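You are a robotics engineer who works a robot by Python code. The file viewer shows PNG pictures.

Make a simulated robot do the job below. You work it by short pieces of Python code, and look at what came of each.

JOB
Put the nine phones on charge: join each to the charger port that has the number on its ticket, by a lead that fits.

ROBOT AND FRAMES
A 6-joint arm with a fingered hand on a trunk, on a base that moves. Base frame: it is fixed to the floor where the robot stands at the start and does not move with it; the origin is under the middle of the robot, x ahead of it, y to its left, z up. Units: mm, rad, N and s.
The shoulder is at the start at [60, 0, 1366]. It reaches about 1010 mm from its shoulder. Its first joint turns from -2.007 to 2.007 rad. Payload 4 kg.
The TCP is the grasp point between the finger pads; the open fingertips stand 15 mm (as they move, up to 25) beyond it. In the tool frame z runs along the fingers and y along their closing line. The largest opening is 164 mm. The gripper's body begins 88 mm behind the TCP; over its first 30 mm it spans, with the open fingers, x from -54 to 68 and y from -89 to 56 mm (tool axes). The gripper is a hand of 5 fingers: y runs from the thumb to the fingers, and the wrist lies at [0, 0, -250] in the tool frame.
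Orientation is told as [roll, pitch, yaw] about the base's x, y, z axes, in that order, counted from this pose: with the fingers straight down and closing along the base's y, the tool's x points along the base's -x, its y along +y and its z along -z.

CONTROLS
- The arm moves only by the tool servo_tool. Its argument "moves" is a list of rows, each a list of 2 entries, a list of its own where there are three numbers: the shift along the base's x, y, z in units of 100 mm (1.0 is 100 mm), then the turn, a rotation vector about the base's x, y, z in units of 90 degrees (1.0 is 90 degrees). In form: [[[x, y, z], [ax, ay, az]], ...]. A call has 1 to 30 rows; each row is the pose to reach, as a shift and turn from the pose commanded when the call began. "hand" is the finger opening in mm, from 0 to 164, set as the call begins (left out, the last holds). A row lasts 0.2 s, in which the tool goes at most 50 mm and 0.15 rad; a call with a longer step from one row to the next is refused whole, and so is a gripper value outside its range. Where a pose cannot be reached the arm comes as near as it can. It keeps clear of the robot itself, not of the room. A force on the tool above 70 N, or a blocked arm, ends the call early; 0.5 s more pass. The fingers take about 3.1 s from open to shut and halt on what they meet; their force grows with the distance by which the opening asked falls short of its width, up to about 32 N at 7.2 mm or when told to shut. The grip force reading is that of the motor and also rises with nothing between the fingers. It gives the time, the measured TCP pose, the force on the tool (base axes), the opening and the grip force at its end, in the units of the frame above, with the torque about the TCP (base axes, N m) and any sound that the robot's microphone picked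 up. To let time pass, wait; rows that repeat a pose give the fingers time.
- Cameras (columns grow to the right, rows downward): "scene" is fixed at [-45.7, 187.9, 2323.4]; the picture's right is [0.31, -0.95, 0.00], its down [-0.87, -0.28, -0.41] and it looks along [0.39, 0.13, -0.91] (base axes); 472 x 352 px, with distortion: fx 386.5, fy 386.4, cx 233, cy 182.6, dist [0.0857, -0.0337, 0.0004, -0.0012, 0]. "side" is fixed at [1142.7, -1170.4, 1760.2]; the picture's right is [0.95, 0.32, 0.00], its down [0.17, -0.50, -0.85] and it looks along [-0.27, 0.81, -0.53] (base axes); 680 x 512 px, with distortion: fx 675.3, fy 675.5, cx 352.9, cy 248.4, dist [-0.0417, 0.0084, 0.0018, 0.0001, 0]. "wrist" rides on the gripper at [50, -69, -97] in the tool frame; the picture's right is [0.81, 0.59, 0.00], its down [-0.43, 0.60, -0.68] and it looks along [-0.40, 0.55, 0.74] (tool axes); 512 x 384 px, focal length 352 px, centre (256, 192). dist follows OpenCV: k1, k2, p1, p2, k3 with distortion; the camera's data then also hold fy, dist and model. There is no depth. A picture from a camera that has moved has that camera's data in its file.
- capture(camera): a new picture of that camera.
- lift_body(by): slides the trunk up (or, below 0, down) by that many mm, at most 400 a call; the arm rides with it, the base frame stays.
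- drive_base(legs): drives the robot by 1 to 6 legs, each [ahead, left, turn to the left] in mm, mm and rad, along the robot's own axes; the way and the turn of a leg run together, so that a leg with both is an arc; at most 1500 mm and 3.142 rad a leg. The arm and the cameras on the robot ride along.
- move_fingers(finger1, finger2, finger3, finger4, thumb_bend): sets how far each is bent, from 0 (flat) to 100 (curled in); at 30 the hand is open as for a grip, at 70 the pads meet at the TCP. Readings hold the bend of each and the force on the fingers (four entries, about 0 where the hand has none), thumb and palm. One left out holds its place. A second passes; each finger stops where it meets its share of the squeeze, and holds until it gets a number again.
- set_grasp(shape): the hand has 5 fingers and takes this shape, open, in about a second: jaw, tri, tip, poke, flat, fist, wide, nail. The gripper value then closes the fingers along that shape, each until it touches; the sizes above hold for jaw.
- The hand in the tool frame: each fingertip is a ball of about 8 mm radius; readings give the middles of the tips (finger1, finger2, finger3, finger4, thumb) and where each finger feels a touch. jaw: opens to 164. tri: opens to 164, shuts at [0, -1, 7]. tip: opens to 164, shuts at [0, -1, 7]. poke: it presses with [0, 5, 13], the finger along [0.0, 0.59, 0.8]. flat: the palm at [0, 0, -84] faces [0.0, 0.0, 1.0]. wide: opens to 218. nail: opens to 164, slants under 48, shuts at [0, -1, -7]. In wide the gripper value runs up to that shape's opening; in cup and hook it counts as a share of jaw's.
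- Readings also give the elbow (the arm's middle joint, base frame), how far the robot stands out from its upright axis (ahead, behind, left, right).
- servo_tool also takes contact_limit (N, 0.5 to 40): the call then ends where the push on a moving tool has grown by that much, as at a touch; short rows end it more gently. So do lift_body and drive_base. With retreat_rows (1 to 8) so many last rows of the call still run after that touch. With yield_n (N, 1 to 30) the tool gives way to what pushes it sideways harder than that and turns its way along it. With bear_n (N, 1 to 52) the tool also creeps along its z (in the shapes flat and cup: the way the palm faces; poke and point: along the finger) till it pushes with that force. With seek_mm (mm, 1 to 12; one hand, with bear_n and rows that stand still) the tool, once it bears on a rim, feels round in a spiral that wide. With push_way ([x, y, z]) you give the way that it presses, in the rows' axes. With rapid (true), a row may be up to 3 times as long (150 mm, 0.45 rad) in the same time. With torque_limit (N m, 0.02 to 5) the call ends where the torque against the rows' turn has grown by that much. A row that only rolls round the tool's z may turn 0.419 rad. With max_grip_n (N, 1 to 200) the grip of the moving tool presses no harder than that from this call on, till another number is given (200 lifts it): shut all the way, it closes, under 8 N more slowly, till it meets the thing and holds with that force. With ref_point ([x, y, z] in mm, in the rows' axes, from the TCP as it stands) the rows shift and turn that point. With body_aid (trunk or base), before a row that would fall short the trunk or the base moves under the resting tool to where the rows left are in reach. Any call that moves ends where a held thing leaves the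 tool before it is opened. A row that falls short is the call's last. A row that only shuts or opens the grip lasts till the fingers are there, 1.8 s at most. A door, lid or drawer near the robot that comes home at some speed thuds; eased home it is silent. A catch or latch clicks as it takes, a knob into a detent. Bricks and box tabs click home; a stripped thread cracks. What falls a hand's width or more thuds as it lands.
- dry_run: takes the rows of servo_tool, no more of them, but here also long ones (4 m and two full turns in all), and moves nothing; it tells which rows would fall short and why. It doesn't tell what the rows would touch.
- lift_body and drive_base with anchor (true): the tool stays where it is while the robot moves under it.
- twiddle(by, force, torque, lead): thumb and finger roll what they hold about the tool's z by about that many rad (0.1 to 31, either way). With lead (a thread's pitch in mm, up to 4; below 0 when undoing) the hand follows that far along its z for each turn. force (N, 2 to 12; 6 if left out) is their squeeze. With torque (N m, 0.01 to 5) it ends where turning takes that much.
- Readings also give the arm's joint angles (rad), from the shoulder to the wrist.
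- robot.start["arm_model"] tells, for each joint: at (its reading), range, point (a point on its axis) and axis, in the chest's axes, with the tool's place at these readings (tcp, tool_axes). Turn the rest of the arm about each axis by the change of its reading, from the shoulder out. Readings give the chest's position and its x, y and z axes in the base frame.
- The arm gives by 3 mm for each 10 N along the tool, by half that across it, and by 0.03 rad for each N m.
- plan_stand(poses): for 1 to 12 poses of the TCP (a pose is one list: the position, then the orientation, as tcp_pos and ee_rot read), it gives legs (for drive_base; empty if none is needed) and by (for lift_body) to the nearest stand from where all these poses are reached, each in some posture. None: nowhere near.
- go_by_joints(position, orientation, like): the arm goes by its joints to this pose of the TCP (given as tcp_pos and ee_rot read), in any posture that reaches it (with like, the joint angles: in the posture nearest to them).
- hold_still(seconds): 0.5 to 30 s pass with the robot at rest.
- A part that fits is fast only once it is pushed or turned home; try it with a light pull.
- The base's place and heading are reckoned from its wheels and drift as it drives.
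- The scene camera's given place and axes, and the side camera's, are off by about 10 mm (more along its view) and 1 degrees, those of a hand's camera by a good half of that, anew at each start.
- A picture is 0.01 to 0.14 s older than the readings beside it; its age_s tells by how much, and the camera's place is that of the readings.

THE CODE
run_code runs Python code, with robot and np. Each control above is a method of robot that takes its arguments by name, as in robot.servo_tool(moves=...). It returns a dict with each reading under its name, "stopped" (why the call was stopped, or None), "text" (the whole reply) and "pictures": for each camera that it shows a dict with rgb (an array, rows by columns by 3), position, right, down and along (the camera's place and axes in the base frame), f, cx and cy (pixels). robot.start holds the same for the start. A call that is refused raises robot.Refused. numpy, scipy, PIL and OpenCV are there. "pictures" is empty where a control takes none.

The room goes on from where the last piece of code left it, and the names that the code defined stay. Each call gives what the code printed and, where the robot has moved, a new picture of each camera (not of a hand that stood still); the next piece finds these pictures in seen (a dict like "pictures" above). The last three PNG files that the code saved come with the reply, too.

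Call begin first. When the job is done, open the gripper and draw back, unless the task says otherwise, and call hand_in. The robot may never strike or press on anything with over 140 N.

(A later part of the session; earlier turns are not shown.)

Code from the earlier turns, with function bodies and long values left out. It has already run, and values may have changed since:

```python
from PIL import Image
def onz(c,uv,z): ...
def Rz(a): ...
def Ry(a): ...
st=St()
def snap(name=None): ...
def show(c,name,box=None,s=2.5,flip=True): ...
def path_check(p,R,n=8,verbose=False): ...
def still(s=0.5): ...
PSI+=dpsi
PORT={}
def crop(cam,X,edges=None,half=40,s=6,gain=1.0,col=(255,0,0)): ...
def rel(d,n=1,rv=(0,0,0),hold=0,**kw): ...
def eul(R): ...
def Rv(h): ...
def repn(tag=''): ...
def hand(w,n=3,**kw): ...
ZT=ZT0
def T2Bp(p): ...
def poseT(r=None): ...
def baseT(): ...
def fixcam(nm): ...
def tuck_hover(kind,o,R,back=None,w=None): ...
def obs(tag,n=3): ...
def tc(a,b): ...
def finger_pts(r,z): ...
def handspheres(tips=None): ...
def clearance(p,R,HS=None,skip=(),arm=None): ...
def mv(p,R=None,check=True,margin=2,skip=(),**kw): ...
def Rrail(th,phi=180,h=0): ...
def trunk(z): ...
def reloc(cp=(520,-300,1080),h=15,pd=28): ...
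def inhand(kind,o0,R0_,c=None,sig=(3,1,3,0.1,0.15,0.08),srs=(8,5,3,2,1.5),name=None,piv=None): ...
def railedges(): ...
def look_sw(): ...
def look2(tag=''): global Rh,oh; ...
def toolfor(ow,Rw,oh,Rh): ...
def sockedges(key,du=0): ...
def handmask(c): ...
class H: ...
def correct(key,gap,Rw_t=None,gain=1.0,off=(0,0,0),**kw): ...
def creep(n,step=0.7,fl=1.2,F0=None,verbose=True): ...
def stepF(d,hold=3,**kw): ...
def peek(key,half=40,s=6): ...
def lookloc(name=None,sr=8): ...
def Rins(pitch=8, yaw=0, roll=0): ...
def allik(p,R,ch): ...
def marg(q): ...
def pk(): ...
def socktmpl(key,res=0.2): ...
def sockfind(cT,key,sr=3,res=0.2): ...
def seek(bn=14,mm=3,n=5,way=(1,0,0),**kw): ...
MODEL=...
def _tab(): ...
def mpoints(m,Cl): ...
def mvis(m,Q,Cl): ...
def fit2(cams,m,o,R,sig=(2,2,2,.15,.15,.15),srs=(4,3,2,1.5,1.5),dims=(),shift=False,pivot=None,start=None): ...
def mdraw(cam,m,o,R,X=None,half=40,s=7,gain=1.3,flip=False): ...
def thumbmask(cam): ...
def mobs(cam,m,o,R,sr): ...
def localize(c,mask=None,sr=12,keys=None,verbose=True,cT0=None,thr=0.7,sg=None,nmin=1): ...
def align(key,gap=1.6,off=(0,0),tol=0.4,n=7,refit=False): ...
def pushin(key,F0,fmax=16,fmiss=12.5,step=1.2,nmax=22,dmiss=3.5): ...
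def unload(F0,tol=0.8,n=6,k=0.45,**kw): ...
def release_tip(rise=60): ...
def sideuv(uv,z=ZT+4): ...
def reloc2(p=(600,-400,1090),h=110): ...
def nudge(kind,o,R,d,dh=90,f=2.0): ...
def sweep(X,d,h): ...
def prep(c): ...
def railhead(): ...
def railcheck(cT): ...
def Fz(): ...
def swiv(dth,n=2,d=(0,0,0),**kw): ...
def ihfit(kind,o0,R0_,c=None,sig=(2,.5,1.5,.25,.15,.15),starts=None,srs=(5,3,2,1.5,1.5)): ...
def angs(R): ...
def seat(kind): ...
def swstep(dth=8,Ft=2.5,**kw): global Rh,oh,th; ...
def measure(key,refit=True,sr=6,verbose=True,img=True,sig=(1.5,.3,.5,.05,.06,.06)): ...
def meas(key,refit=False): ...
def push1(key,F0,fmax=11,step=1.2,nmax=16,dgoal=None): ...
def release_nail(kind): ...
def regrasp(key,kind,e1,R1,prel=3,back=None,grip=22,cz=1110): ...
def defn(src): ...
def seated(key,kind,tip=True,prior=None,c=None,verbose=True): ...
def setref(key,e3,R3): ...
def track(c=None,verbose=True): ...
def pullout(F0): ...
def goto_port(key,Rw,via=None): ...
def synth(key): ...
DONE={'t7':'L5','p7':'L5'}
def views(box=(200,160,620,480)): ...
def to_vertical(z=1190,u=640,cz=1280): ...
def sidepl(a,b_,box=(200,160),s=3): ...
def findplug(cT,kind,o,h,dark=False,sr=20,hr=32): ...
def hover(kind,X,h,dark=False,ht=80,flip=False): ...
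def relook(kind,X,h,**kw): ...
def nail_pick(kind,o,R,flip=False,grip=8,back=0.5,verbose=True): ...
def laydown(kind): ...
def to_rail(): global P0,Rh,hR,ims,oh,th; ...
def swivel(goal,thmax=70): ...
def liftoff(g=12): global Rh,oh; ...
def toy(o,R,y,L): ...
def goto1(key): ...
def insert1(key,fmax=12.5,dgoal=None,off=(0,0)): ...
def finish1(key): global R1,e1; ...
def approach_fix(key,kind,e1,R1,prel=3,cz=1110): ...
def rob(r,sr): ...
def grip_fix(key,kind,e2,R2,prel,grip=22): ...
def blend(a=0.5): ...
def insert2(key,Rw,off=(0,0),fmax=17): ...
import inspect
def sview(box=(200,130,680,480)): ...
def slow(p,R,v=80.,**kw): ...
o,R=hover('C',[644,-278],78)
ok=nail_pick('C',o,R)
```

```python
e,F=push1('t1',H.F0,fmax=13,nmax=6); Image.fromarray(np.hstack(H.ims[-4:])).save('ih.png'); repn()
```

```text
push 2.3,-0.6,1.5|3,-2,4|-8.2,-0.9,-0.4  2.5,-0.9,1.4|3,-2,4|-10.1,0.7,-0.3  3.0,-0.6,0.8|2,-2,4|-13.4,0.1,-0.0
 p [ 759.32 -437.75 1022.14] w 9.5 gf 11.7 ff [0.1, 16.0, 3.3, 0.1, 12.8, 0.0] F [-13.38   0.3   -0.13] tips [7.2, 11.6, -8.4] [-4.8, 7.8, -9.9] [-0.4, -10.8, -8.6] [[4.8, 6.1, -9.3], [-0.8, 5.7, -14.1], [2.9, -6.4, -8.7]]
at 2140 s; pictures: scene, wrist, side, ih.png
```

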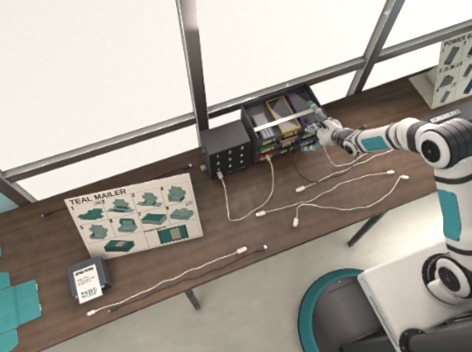

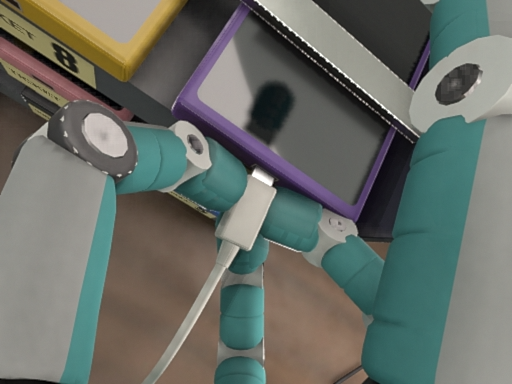

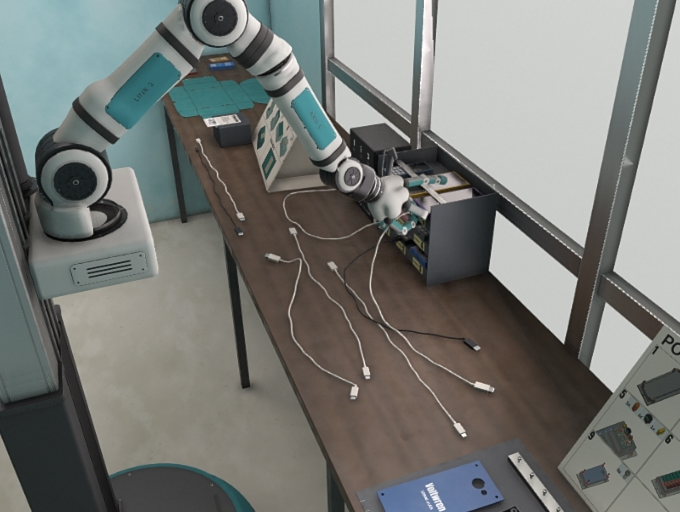

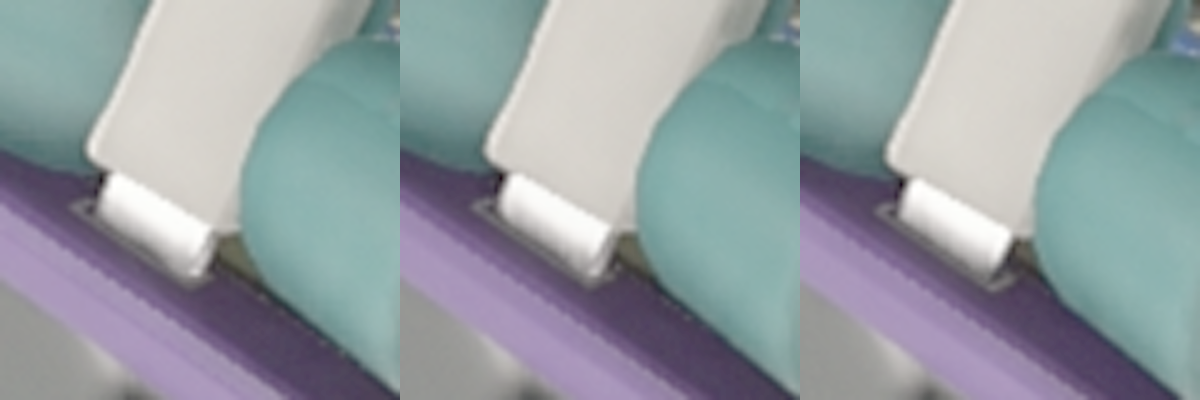

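```python
e,F=push1('t1',H.F0,fmax=15,nmax=2,step=1.0); Image.fromarray(np.hstack(H.ims[-4:])).save('ih.png'); repn(); print(H.o,angs(H.R))
```

```text
push 3.0,-0.5,0.8|3,-2,4|-13.8,-1.0,0.2  3.1,-0.6,0.4|3,-1,4|-15.6,0.1,-0.1
 p [ 759.87 -437.55 1022.14] w 10.4 gf 11.7 ff [0.1, 18.5, 3.3, 0.1, 12.7, 0.0] F [-15.61   0.33  -0.18] tips [7.2, 11.6, -8.4] [-4.8, 7.8, -9.9] [-0.4, -10.8, -8.6] [[4.5, 6.8, -9.5], [-0.6, 6.3, -14.1], [2.0, -6.1, -9.4]] 
[ 8.98 -0.39 -3.08] th 52 yaw 10 roll -17
at 2142 s; pictures: scene, wrist, side, ih.png
```

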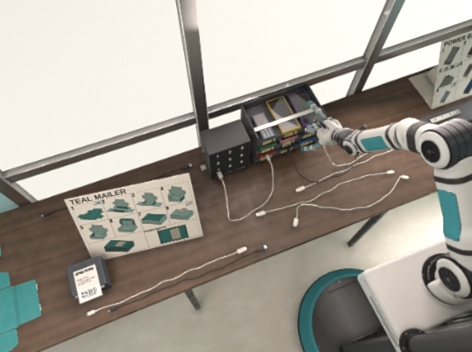

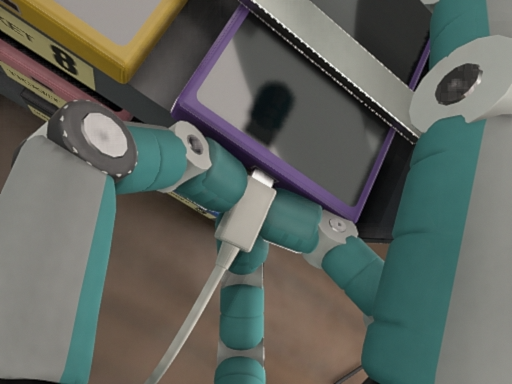

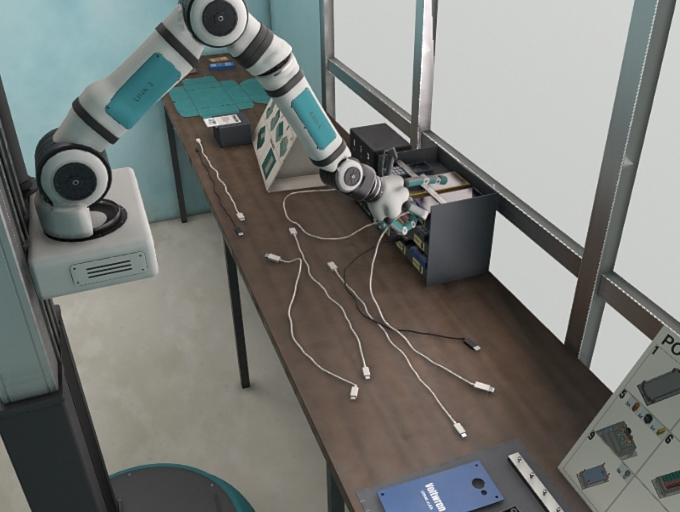

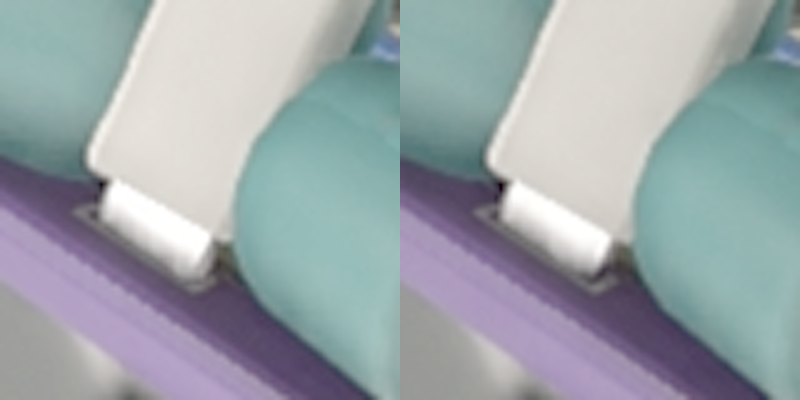

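```python
print(unload(H.F0,tol=1.0,n=8)); e=meas('t1',True); print(e,H.o)
for i in range(3):
    rel([-0.9,0,0],1,hold=3); f=(Fz()-H.F0); m=MODEL['C']; m['nonose']=1; e,Rw_=measure('t1',sr=4,verbose=False,img=False,sig=(1.5,.15,.15,.03,.05,.05)); m['nonose']=0; print(f.round(1),e.round(1))
    if f[0]>1.2: break
Image.fromarray(crop(H.cT,PORT['t1']-[5,0,0],None,50,6,2.0)[::-1,::-1]).save('ih.png')
```

```text
[ 0.9  -0.51 -0.08]
[-0.84 -1.21  1.15] [ 8.43 -0.33 -3.52]
[ 0.8 -0.6 -0.2] [-1.  -0.9  1.3]
[ 2.1 -1.2 -0. ] [-1.3 -0.8  1.7]
at 2150 s; pictures: scene, wrist, side, ih.png
```

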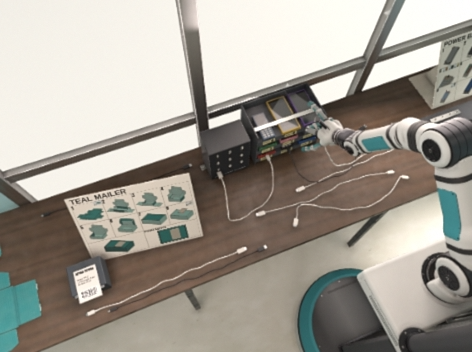

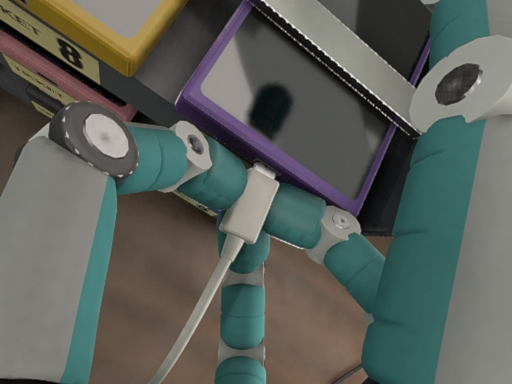

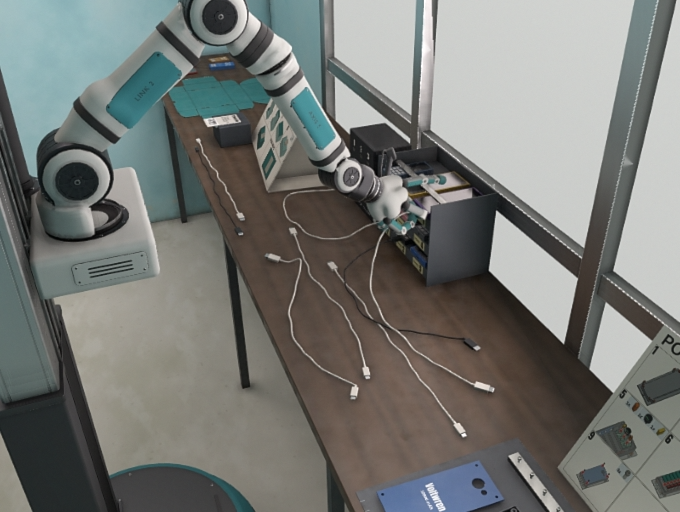

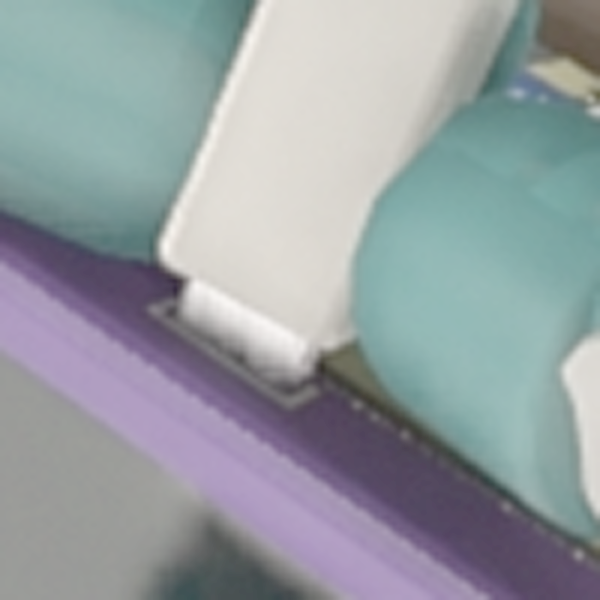

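```python
print(seated('t1','C',tip=False)[0]); im0=H.sim
unload(H.F0,tol=0.7); release_nail('C'); e1,R1=seated('t1','C',tip=False); Image.fromarray(np.hstack([im0,H.sim])).save('ih.png')
```

```text
seated t1 [-0.26 -0.45  0.15] [2.  3.  1.7] 35 0.62 14.1 
[-0.26 -0.45  0.15]
  seated t1 [-3.66 -0.39  0.11] [ 1.3 -1.   5.8] 77 0.42 50.3
at 2159 s; pictures: scene, wrist, side, ih.png
```

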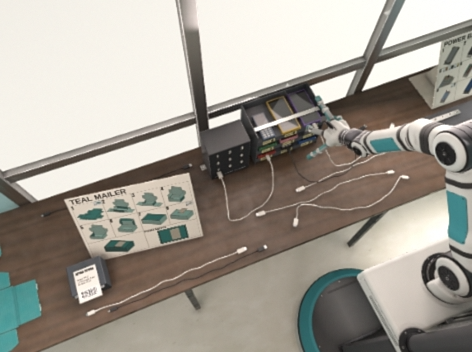

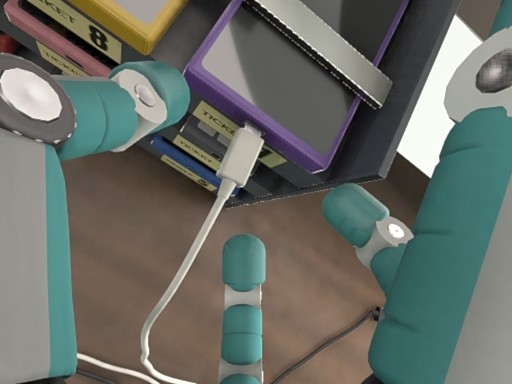

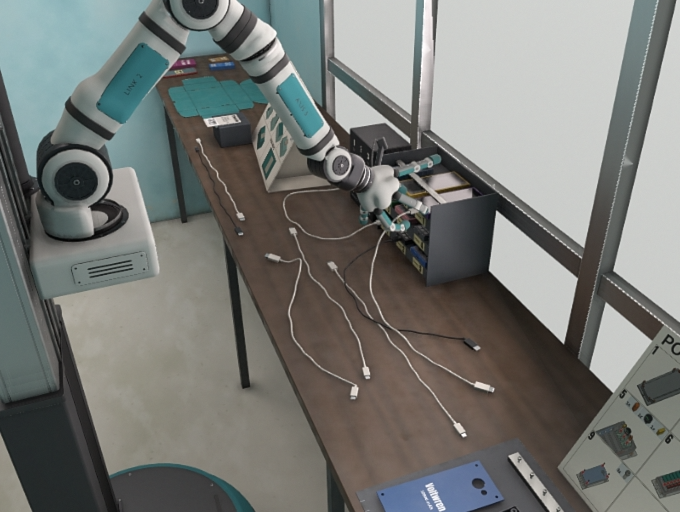

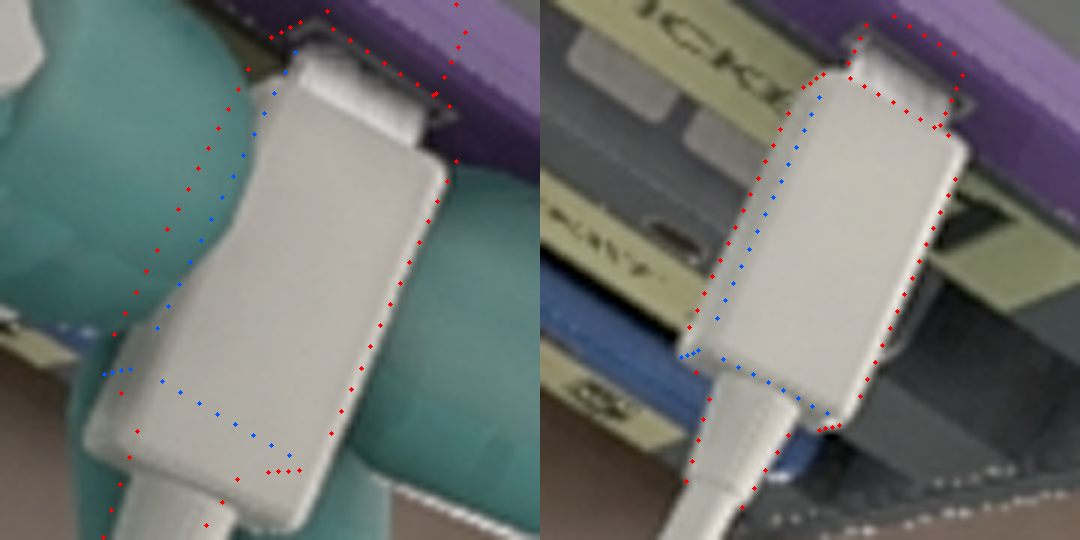

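```python
approach_fix('t1','C',e1,R1,5); Image.fromarray(H.sim).save('ih.png')
```

```text
base [  12.29 -662.78   -0.05] 
  seated t1 [-3.07 -0.21 -0.04] [-0.2 -2.9  4.7] 81 0.38 53.6 
  q [-0.456, 0.518, 0.0, 2.049, 0.494, -0.979, 2.883]
at 2179 s; pictures: scene, wrist, side, ih.png
```

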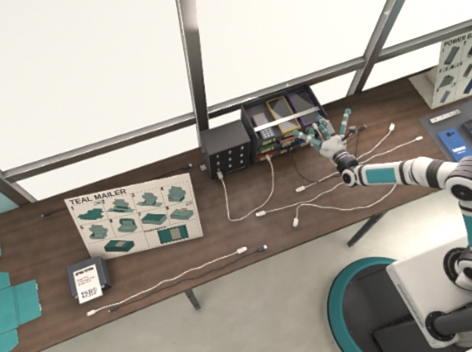

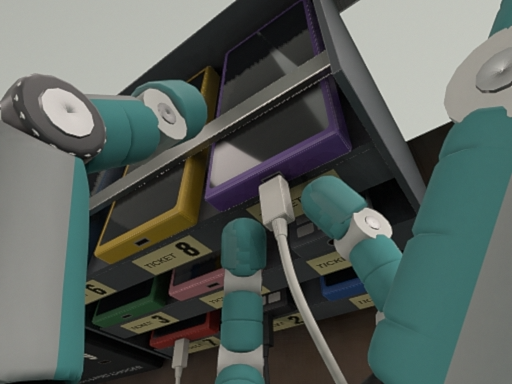

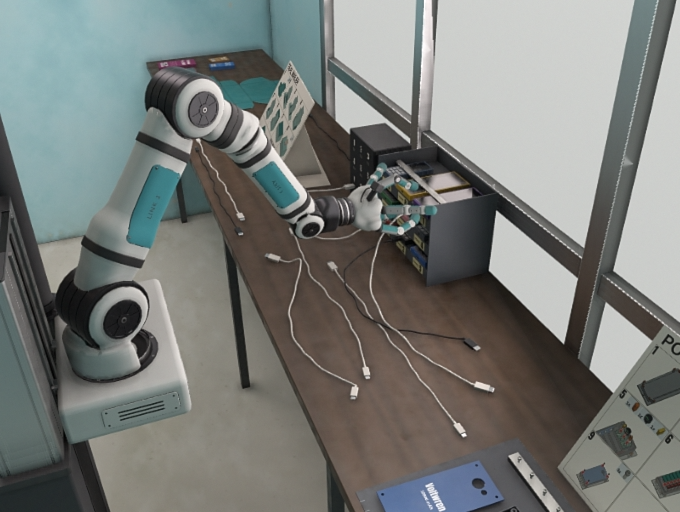

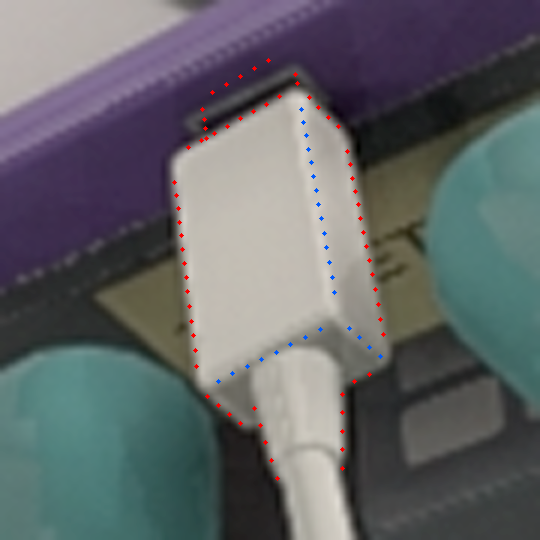

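```python
grip_fix('t1','C',H.e2,H.R2,5); pullout(H.F0); track(); Image.fromarray(np.hstack([H.im,H.tim])).save('ih.png')
for key in ('t5',):
    for pit in (0,2):
        Rw=Ry(np.radians(pit)); p,R=toolfor(PORT[key],Rw,H.o,H.R); w,mj,q=path_check(T2Bp(p),Rz(PSI)@R); print(pit,eul(R@Rins(0).T).round(1),round(w,1),q.round(2),clearance(p,R))
```

```text
seated t1 [-3.18 -0.26  0.06] [-0.2 -3.1  4.6] 80 0.35 56.3 
  seated t1 [-3.79 -0.08  0.03] [-1.  -3.1  5.1] 60 0.49 32.3 
  grip err [-0.3 -0.6  0.6] F [-0.1 -0.   0.3]
  gripped p [ 745.14 -440.65 1030.4 ] w 4.5 gf 21.3 ff [0.1, 14.3, 15.8, 0.1, 19.2, 0.0] F [ 0.78  0.28 -0.58] tips [6.5, 6.6, 6.0] [-6.4, 7.5, 7.3] [0.5, -10.1, 5.7] [[4.4, 3.5, 6.6], [-3.4, 2.7, 7.4], [0.5, -6.2, 5.3]] 
  seated t1 [-3.87 -0.3  -0.16] [-0.6 -3.3  5.1] 46 0.57 21.2 
  inhand [-0.84 -1.86 20.81] [ 5.1 -3.1 -0.3]
  pull [1.8, 0.4, 0.2]
  track d [-0.3  -0.11  0.06] [ 0.2 -0.2 -0.5] 23.8 ref 22.1
0 [-0.2  5.4 -2.7] 0.0 [-0.5   0.92  0.    1.86  0.6  -1.18  2.94] (0.1, 'rack', 'finger4.2')
2 [-0.3  7.4 -2.7] 0.0 [-0.5   0.9   0.    1.87  0.61 -1.13  2.93] (-0.9, 'rack', 'finger4.2')
at 2194 s; pictures: scene, wrist, side, ih.png
```

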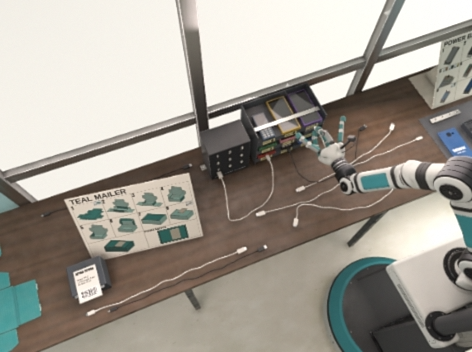

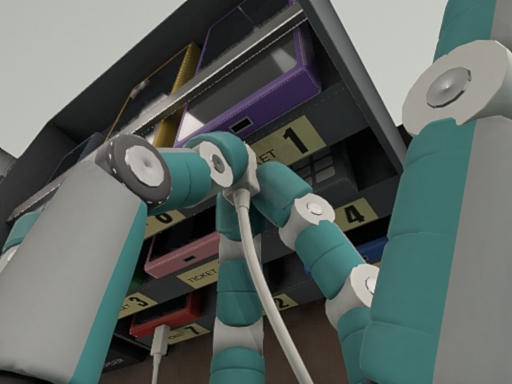

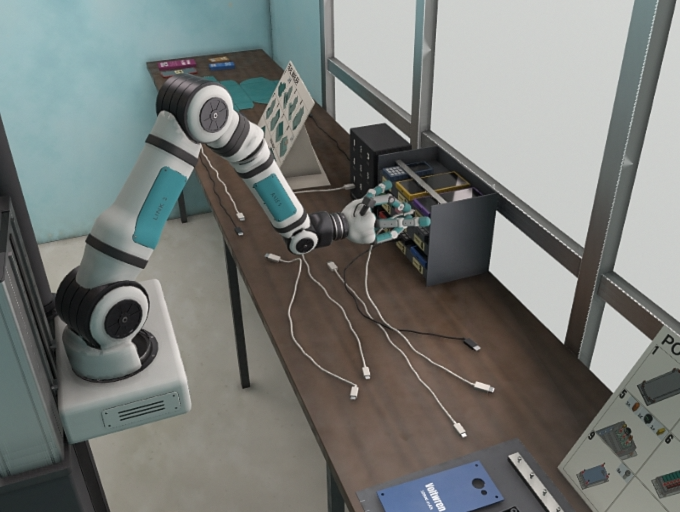

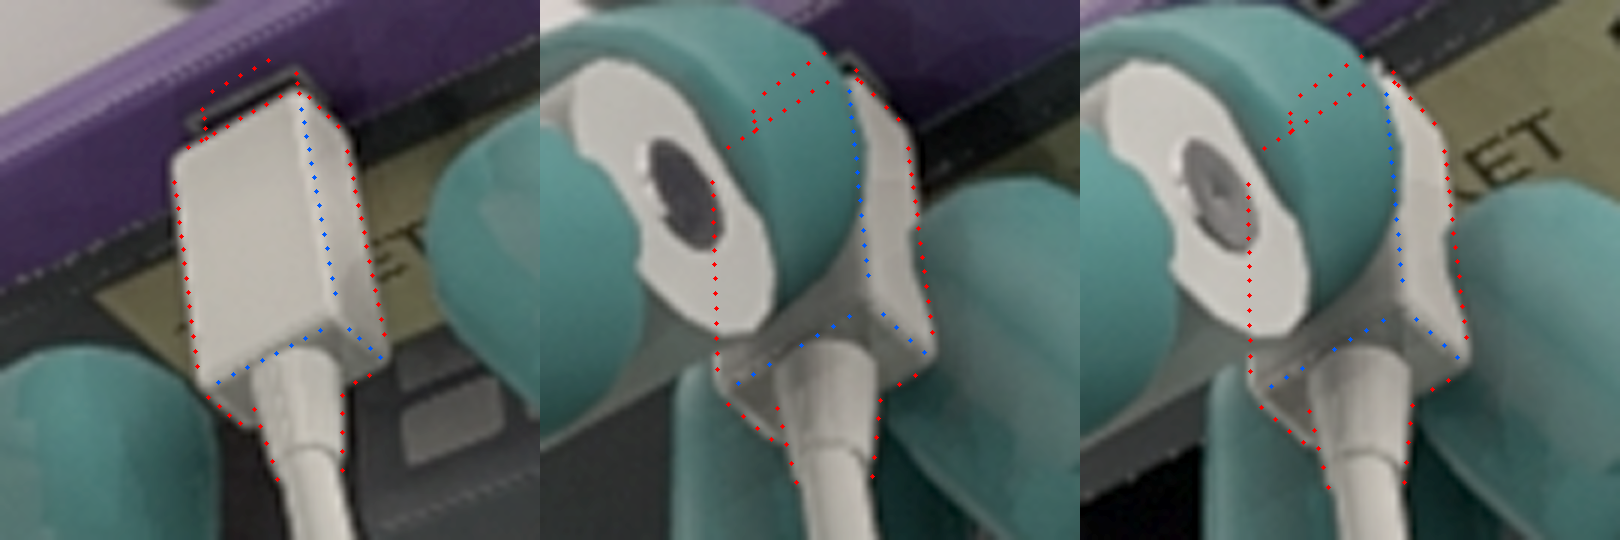

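```python
Rw=Rz(np.radians(1.5)); goto_port('t5',Rw); Image.fromarray(H.im).save('ih.png'); print(clearance(*poseT()))
```

```text
q [-0.513, 0.88, 0.0, 1.96, 0.579, -1.222, 2.972] F [-0.4 -0.3 -0.1]
  loc ['td9', 'td4', 'td5', 'tt4', 'tt9'] rms 0.19 d [-1.16 -0.29  0.29] [-0.1 -0.  -0. ]
  tip-socket [-18.92  -2.13   3.48] eul [-0.31  0.05  1.21]
(16.3, 'table', 'palm')
at 2201 s; pictures: scene, wrist, side, ih.png
```

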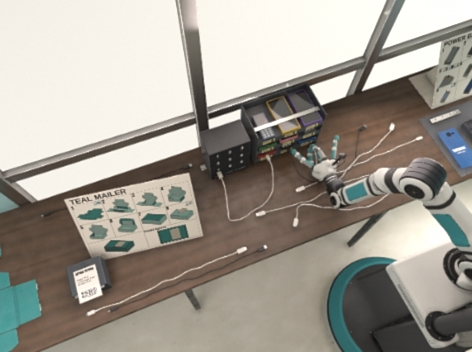

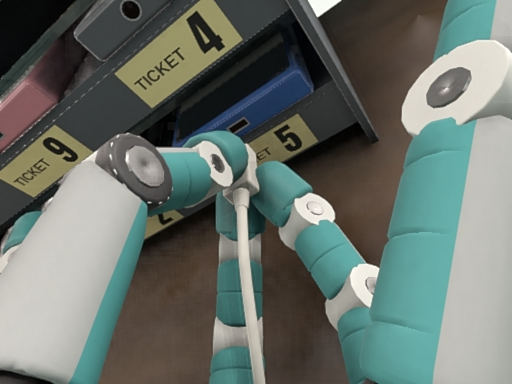

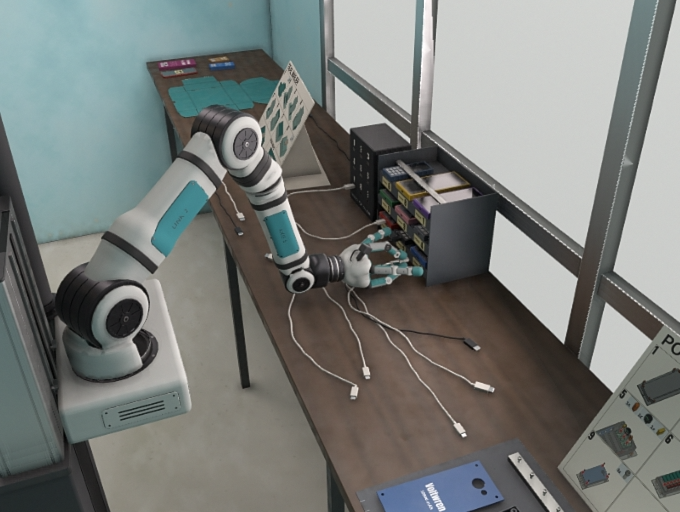

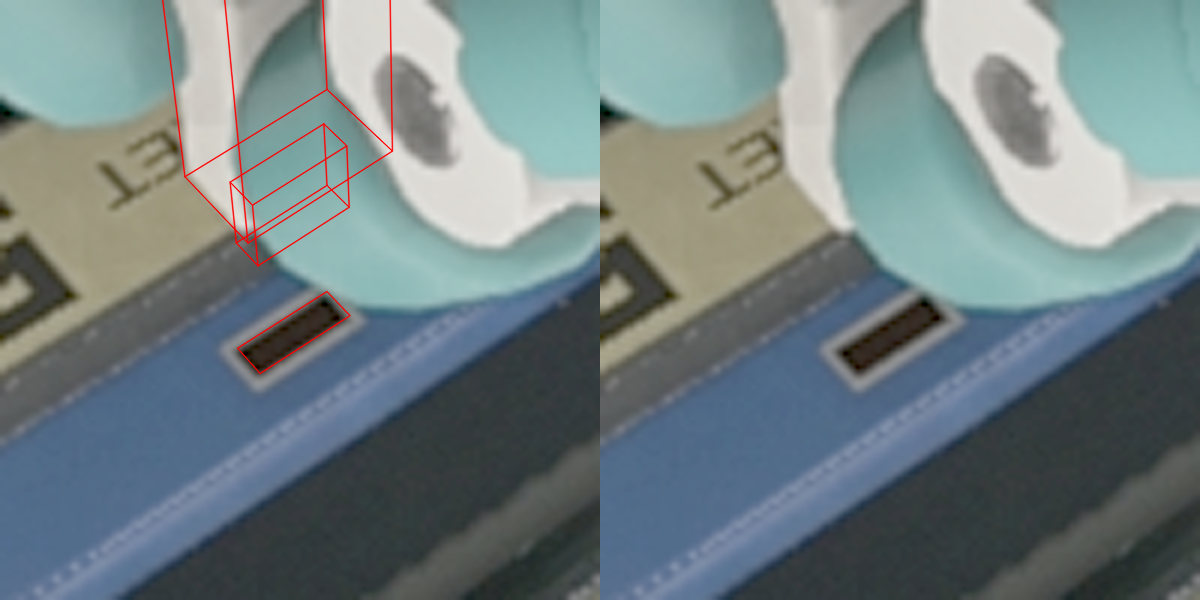

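```python
e,F=insert2('t5',Rw); track(); repn(); Image.fromarray(H.tim).save('ih.png'); print(st.r['joint angles'])
```

```text
align [[-2.3, 0.3, -0.0]]
  F1 [-0.1  0.2  0.5] eul [ 0.2 -0.1  1.7] tool [-0.   5.3 -1. ]
   push -1.1,0.3,0.4|0.3,-0.2,-0.4  0.1,-0.1,0.3|0.3,-0.1,-0.4  1.1,0.8,-0.0|-0.9,-0.6,0.1  1.9,0.3,0.3|-2.4,0.1,-0.2  2.8,0.7,0.0|-4.8,-0.4,-0.0  3.6,0.6,-0.1|-7.1,-0.7,0.7  4.2,0.7,0.1|-8.5,-0.3,0.2  5.0,1.0,-0.2|-10.7,-1.1,1.1  5.1,1.1,0.0|-11.1,-1.4,0.2  7.5,0.6,0.2|-9.2,-0.2,-0.7  8.2,0.6,0.2|-9.2,-0.2,-0.5  8.6,0.7,0.2|-12.1,1.0,-0.8  8.9,0.3,0.1|-14.4,1.9,-0.7  9.2,0.6,-0.0|-17.3,0.5,0.7
  track d [-1.72 -0.48  0.1 ] [ 0.3 -0.4 -2. ] 25.2 ref 22.1
 p [ 751.96 -438.49  902.8 ] w 5.3 gf 21.8 ff [0.1, 18.6, 19.9, 0.0, 25.6, 0.0] F [-17.38   0.64   1.13] tips [6.4, 7.4, 5.7] [-6.0, 7.0, 6.4] [0.5, -10.1, 5.7] [[3.8, 3.6, 5.9], [-4.0, 3.6, 6.4], [-0.1, -6.2, 6.3]] 
[-0.485, 0.922, 0.0, 1.864, 0.555, -1.169, 2.957]
at 2223 s; pictures: scene, wrist, side, ih.png
```

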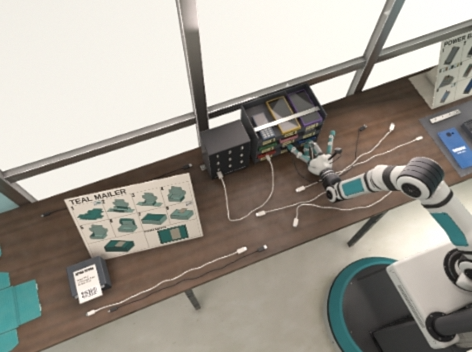

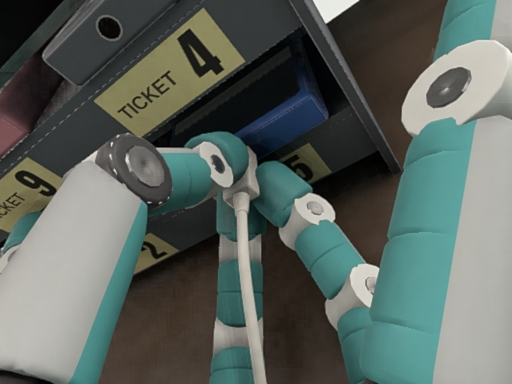

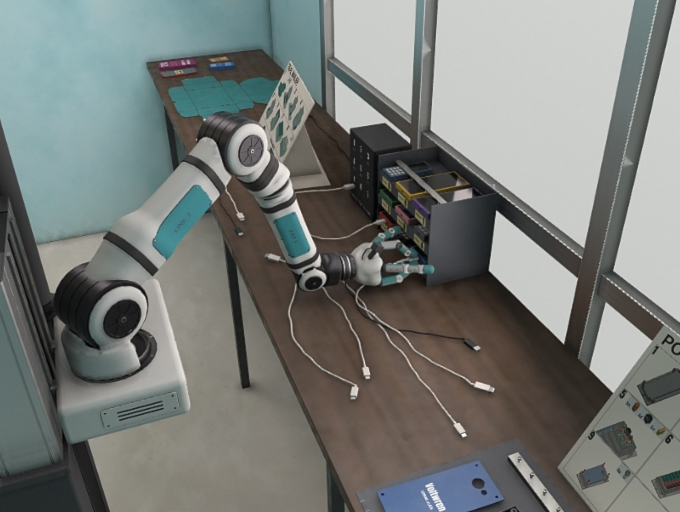

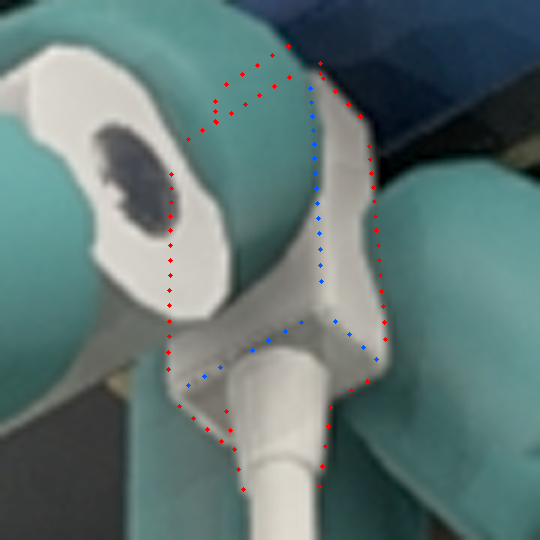

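```python
print(unload(H.F1,tol=1.2)); hand(22,6); release_tip(70); still(0.5); e,R_=seated('t5','C',tip=False); Image.fromarray(H.sim).save('ih.png'); DONE['t5']='L4'; sc=sview()
```

```text
[ 1.11  0.98 -0.27]
  seated t5 [ 0.71 -0.15  0.01] [ 1.7 -1.5 -0.5] 47 0.41 31.6
at 2234 s; pictures: scene, wrist, side, ih.png, side.png
```

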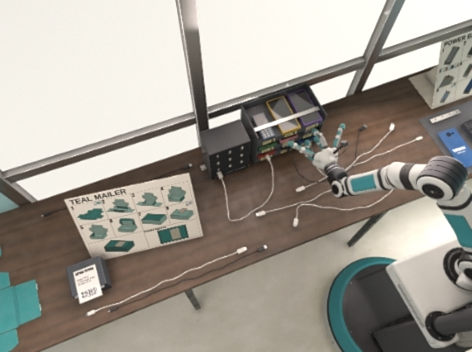

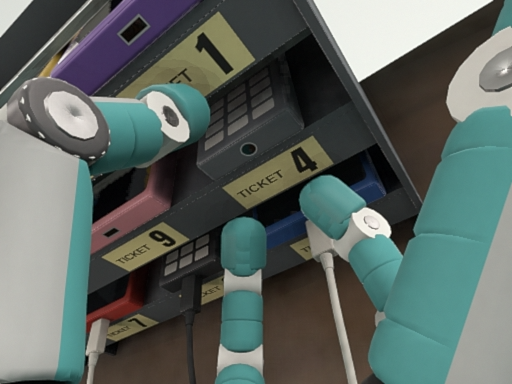

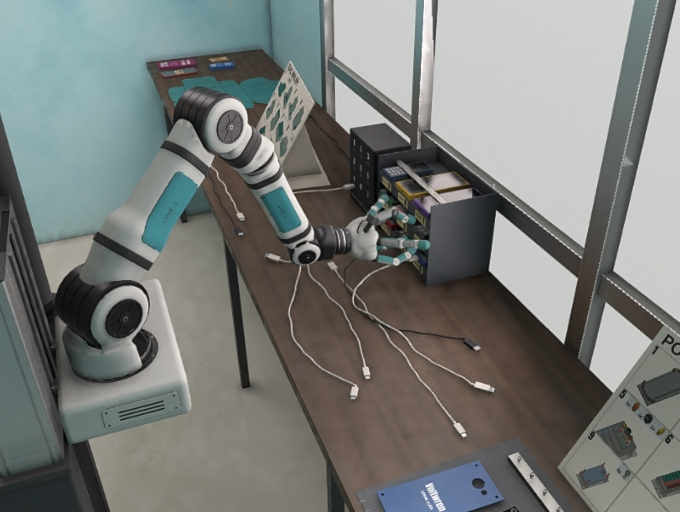

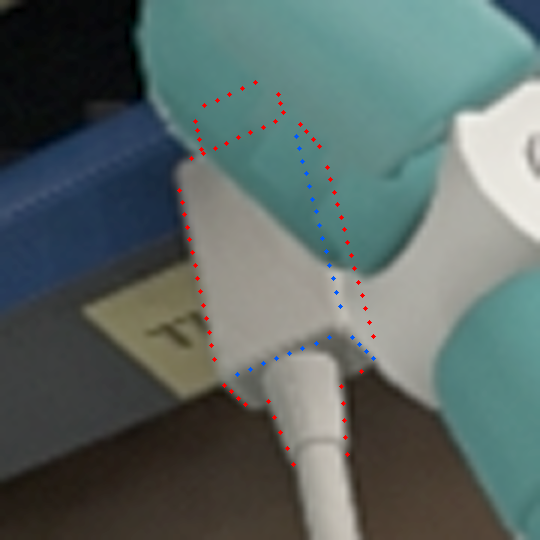

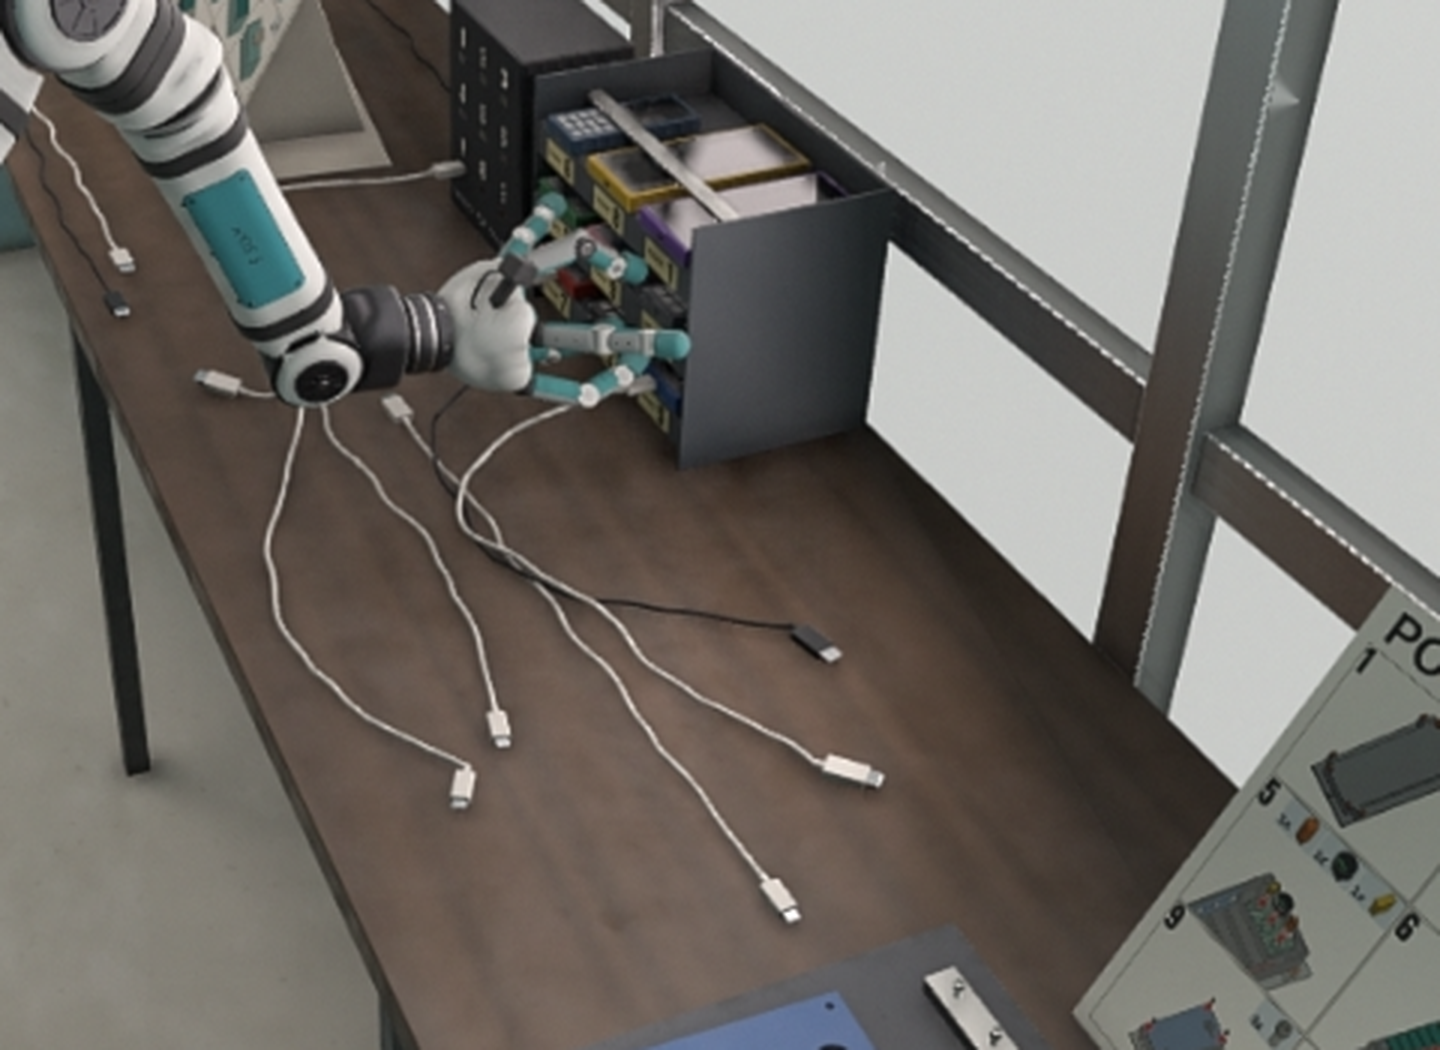

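```python
to_vertical(); H.kind='C'; H.dark=False
X,h=sidepl((765,880),(797,920),box=(200,130)); print(X,h)
mv([600,-780,1080],Rv(-60)); o,R=hover('C',X,h); Image.fromarray(H.im).save('ih.png')
```

```text
vertical [0.002, 0.456, 0.0, 1.639, 0.003, 1.042, 1.571]
[ 620.16 -909.79  855.3 ] -86.30682627825388
plug [ 621.4 -924.5  855. ] -88.7 95 0.45 57.9
at 2255 s; pictures: scene, wrist, side, ih.png
```

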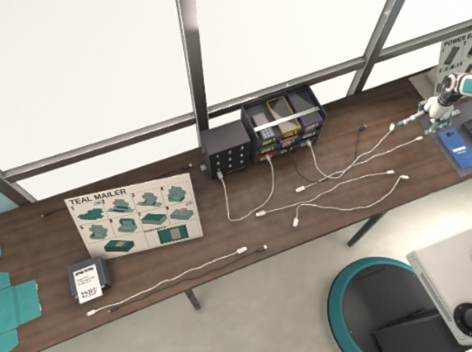

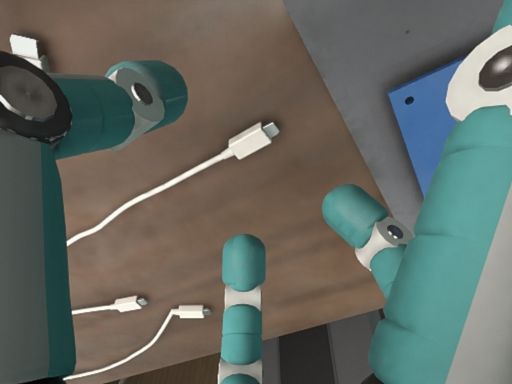

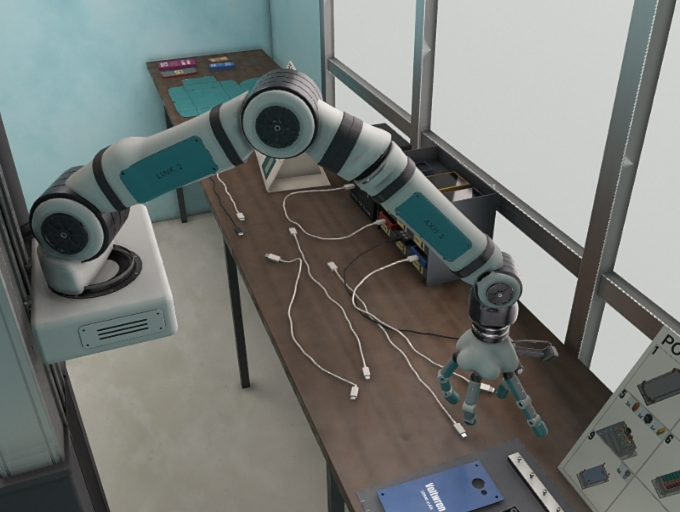

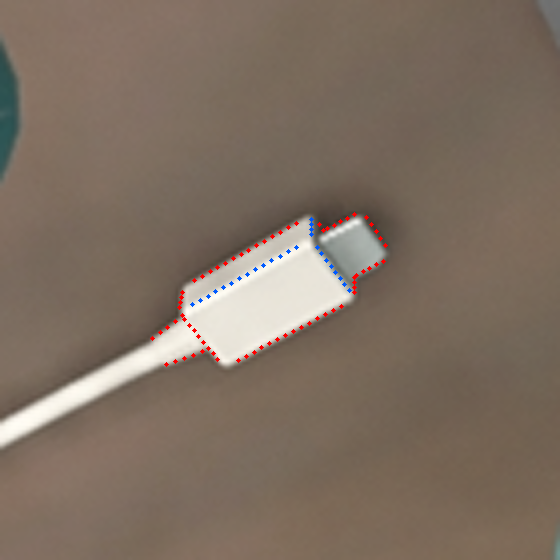

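```python
print(st.r['fingertips'],st.r['bend'])
cT=H.cT; print('plate corner',onz(cT,(388,93),ZT+10).round(0),'edge',onz(cT,(462,60),ZT+10).round(0),'mat',onz(cT,(284,2),ZT).round(0),onz(cT,(375,185),ZT).round(0))
sc=fixcam('side')
for nm,uv in (('stripTL',(508,456)),('stripTR',(517,452)),('plateTR',(479,461))): print(nm,onz(sc,uv,ZT+6).round(0))
Rt=Rv(-88.7); print('outrigger',(np.array([621,-912,0])+Rt@np.array([100,-40,0])).round(0))
```

```text
[[112.8, -36.9, -10.7], [25.0, 35.2, 4.5], [-24.5, 35.3, 5.3], [-112.1, -35.8, -9.8], [0.1, -42.6, 4.9]] [0.0, 53.0, 53.0, 0.0, 51.0]
plate corner [ 612. -992.  861.] edge [  610. -1028.   861.] mat [ 676. -966.  851.] [ 544. -965.  851.]
stripTL [ 671. -995.  857.]
stripTR [ 690. -993.  857.]
plateTR [ 620. -986.  857.]
outrigger [  663. -1011.     0.]
at 2255 s; pictures: none, as the robot has not moved
```

```python
defn(inspect.getsource(nail_pick).replace("slide=0)","slide=0,dh=0)").replace("Rt=Rv(h+(180 if flip else 0))","Rt=Rv(h+dh+(180 if flip else 0))"))
ok=nail_pick('C',o,R,dh=-7); print(ok,st.r['fingertips'][0])
if ok:
    slow([615,-915,960],Rv(-90),100); slow([580,-990,1080],Rv(-90),100); slow([560,-1010,1200],Rv(-85),80); repn()
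sc=sview()
```

```text
picked p [ 620.65 -909.96  874.7 ] w 11.8 gf 8.0 ff [0.0, 3.7, 3.6, 0.0, 6.9, 0.0] F [-0.1   0.11 -0.19] tips [8.5, 11.0, -8.1] [-7.9, 10.8, -7.5] [0.1, -14.0, -7.2] [[7.5, 5.0, -4.8], [-6.9, 4.3, -5.2], [0.8, -7.3, -6.1]] 
True [89.7, -29.3, 5.5]
 p [  561.74 -1012.06  1198.9 ] w 11.8 gf 8.2 ff [0.0, 4.0, 4.1, 0.0, 8.1, 0.1] F [1.13 0.11 0.3 ] tips [8.5, 11.0, -8.1] [-7.9, 10.8, -7.5] [0.1, -14.0, -7.2] [[7.8, 4.3, -4.1], [-8.3, 4.4, -3.8], [-0.2, -7.4, -5.9]]
at 2272 s; pictures: scene, wrist, side, side.png
```

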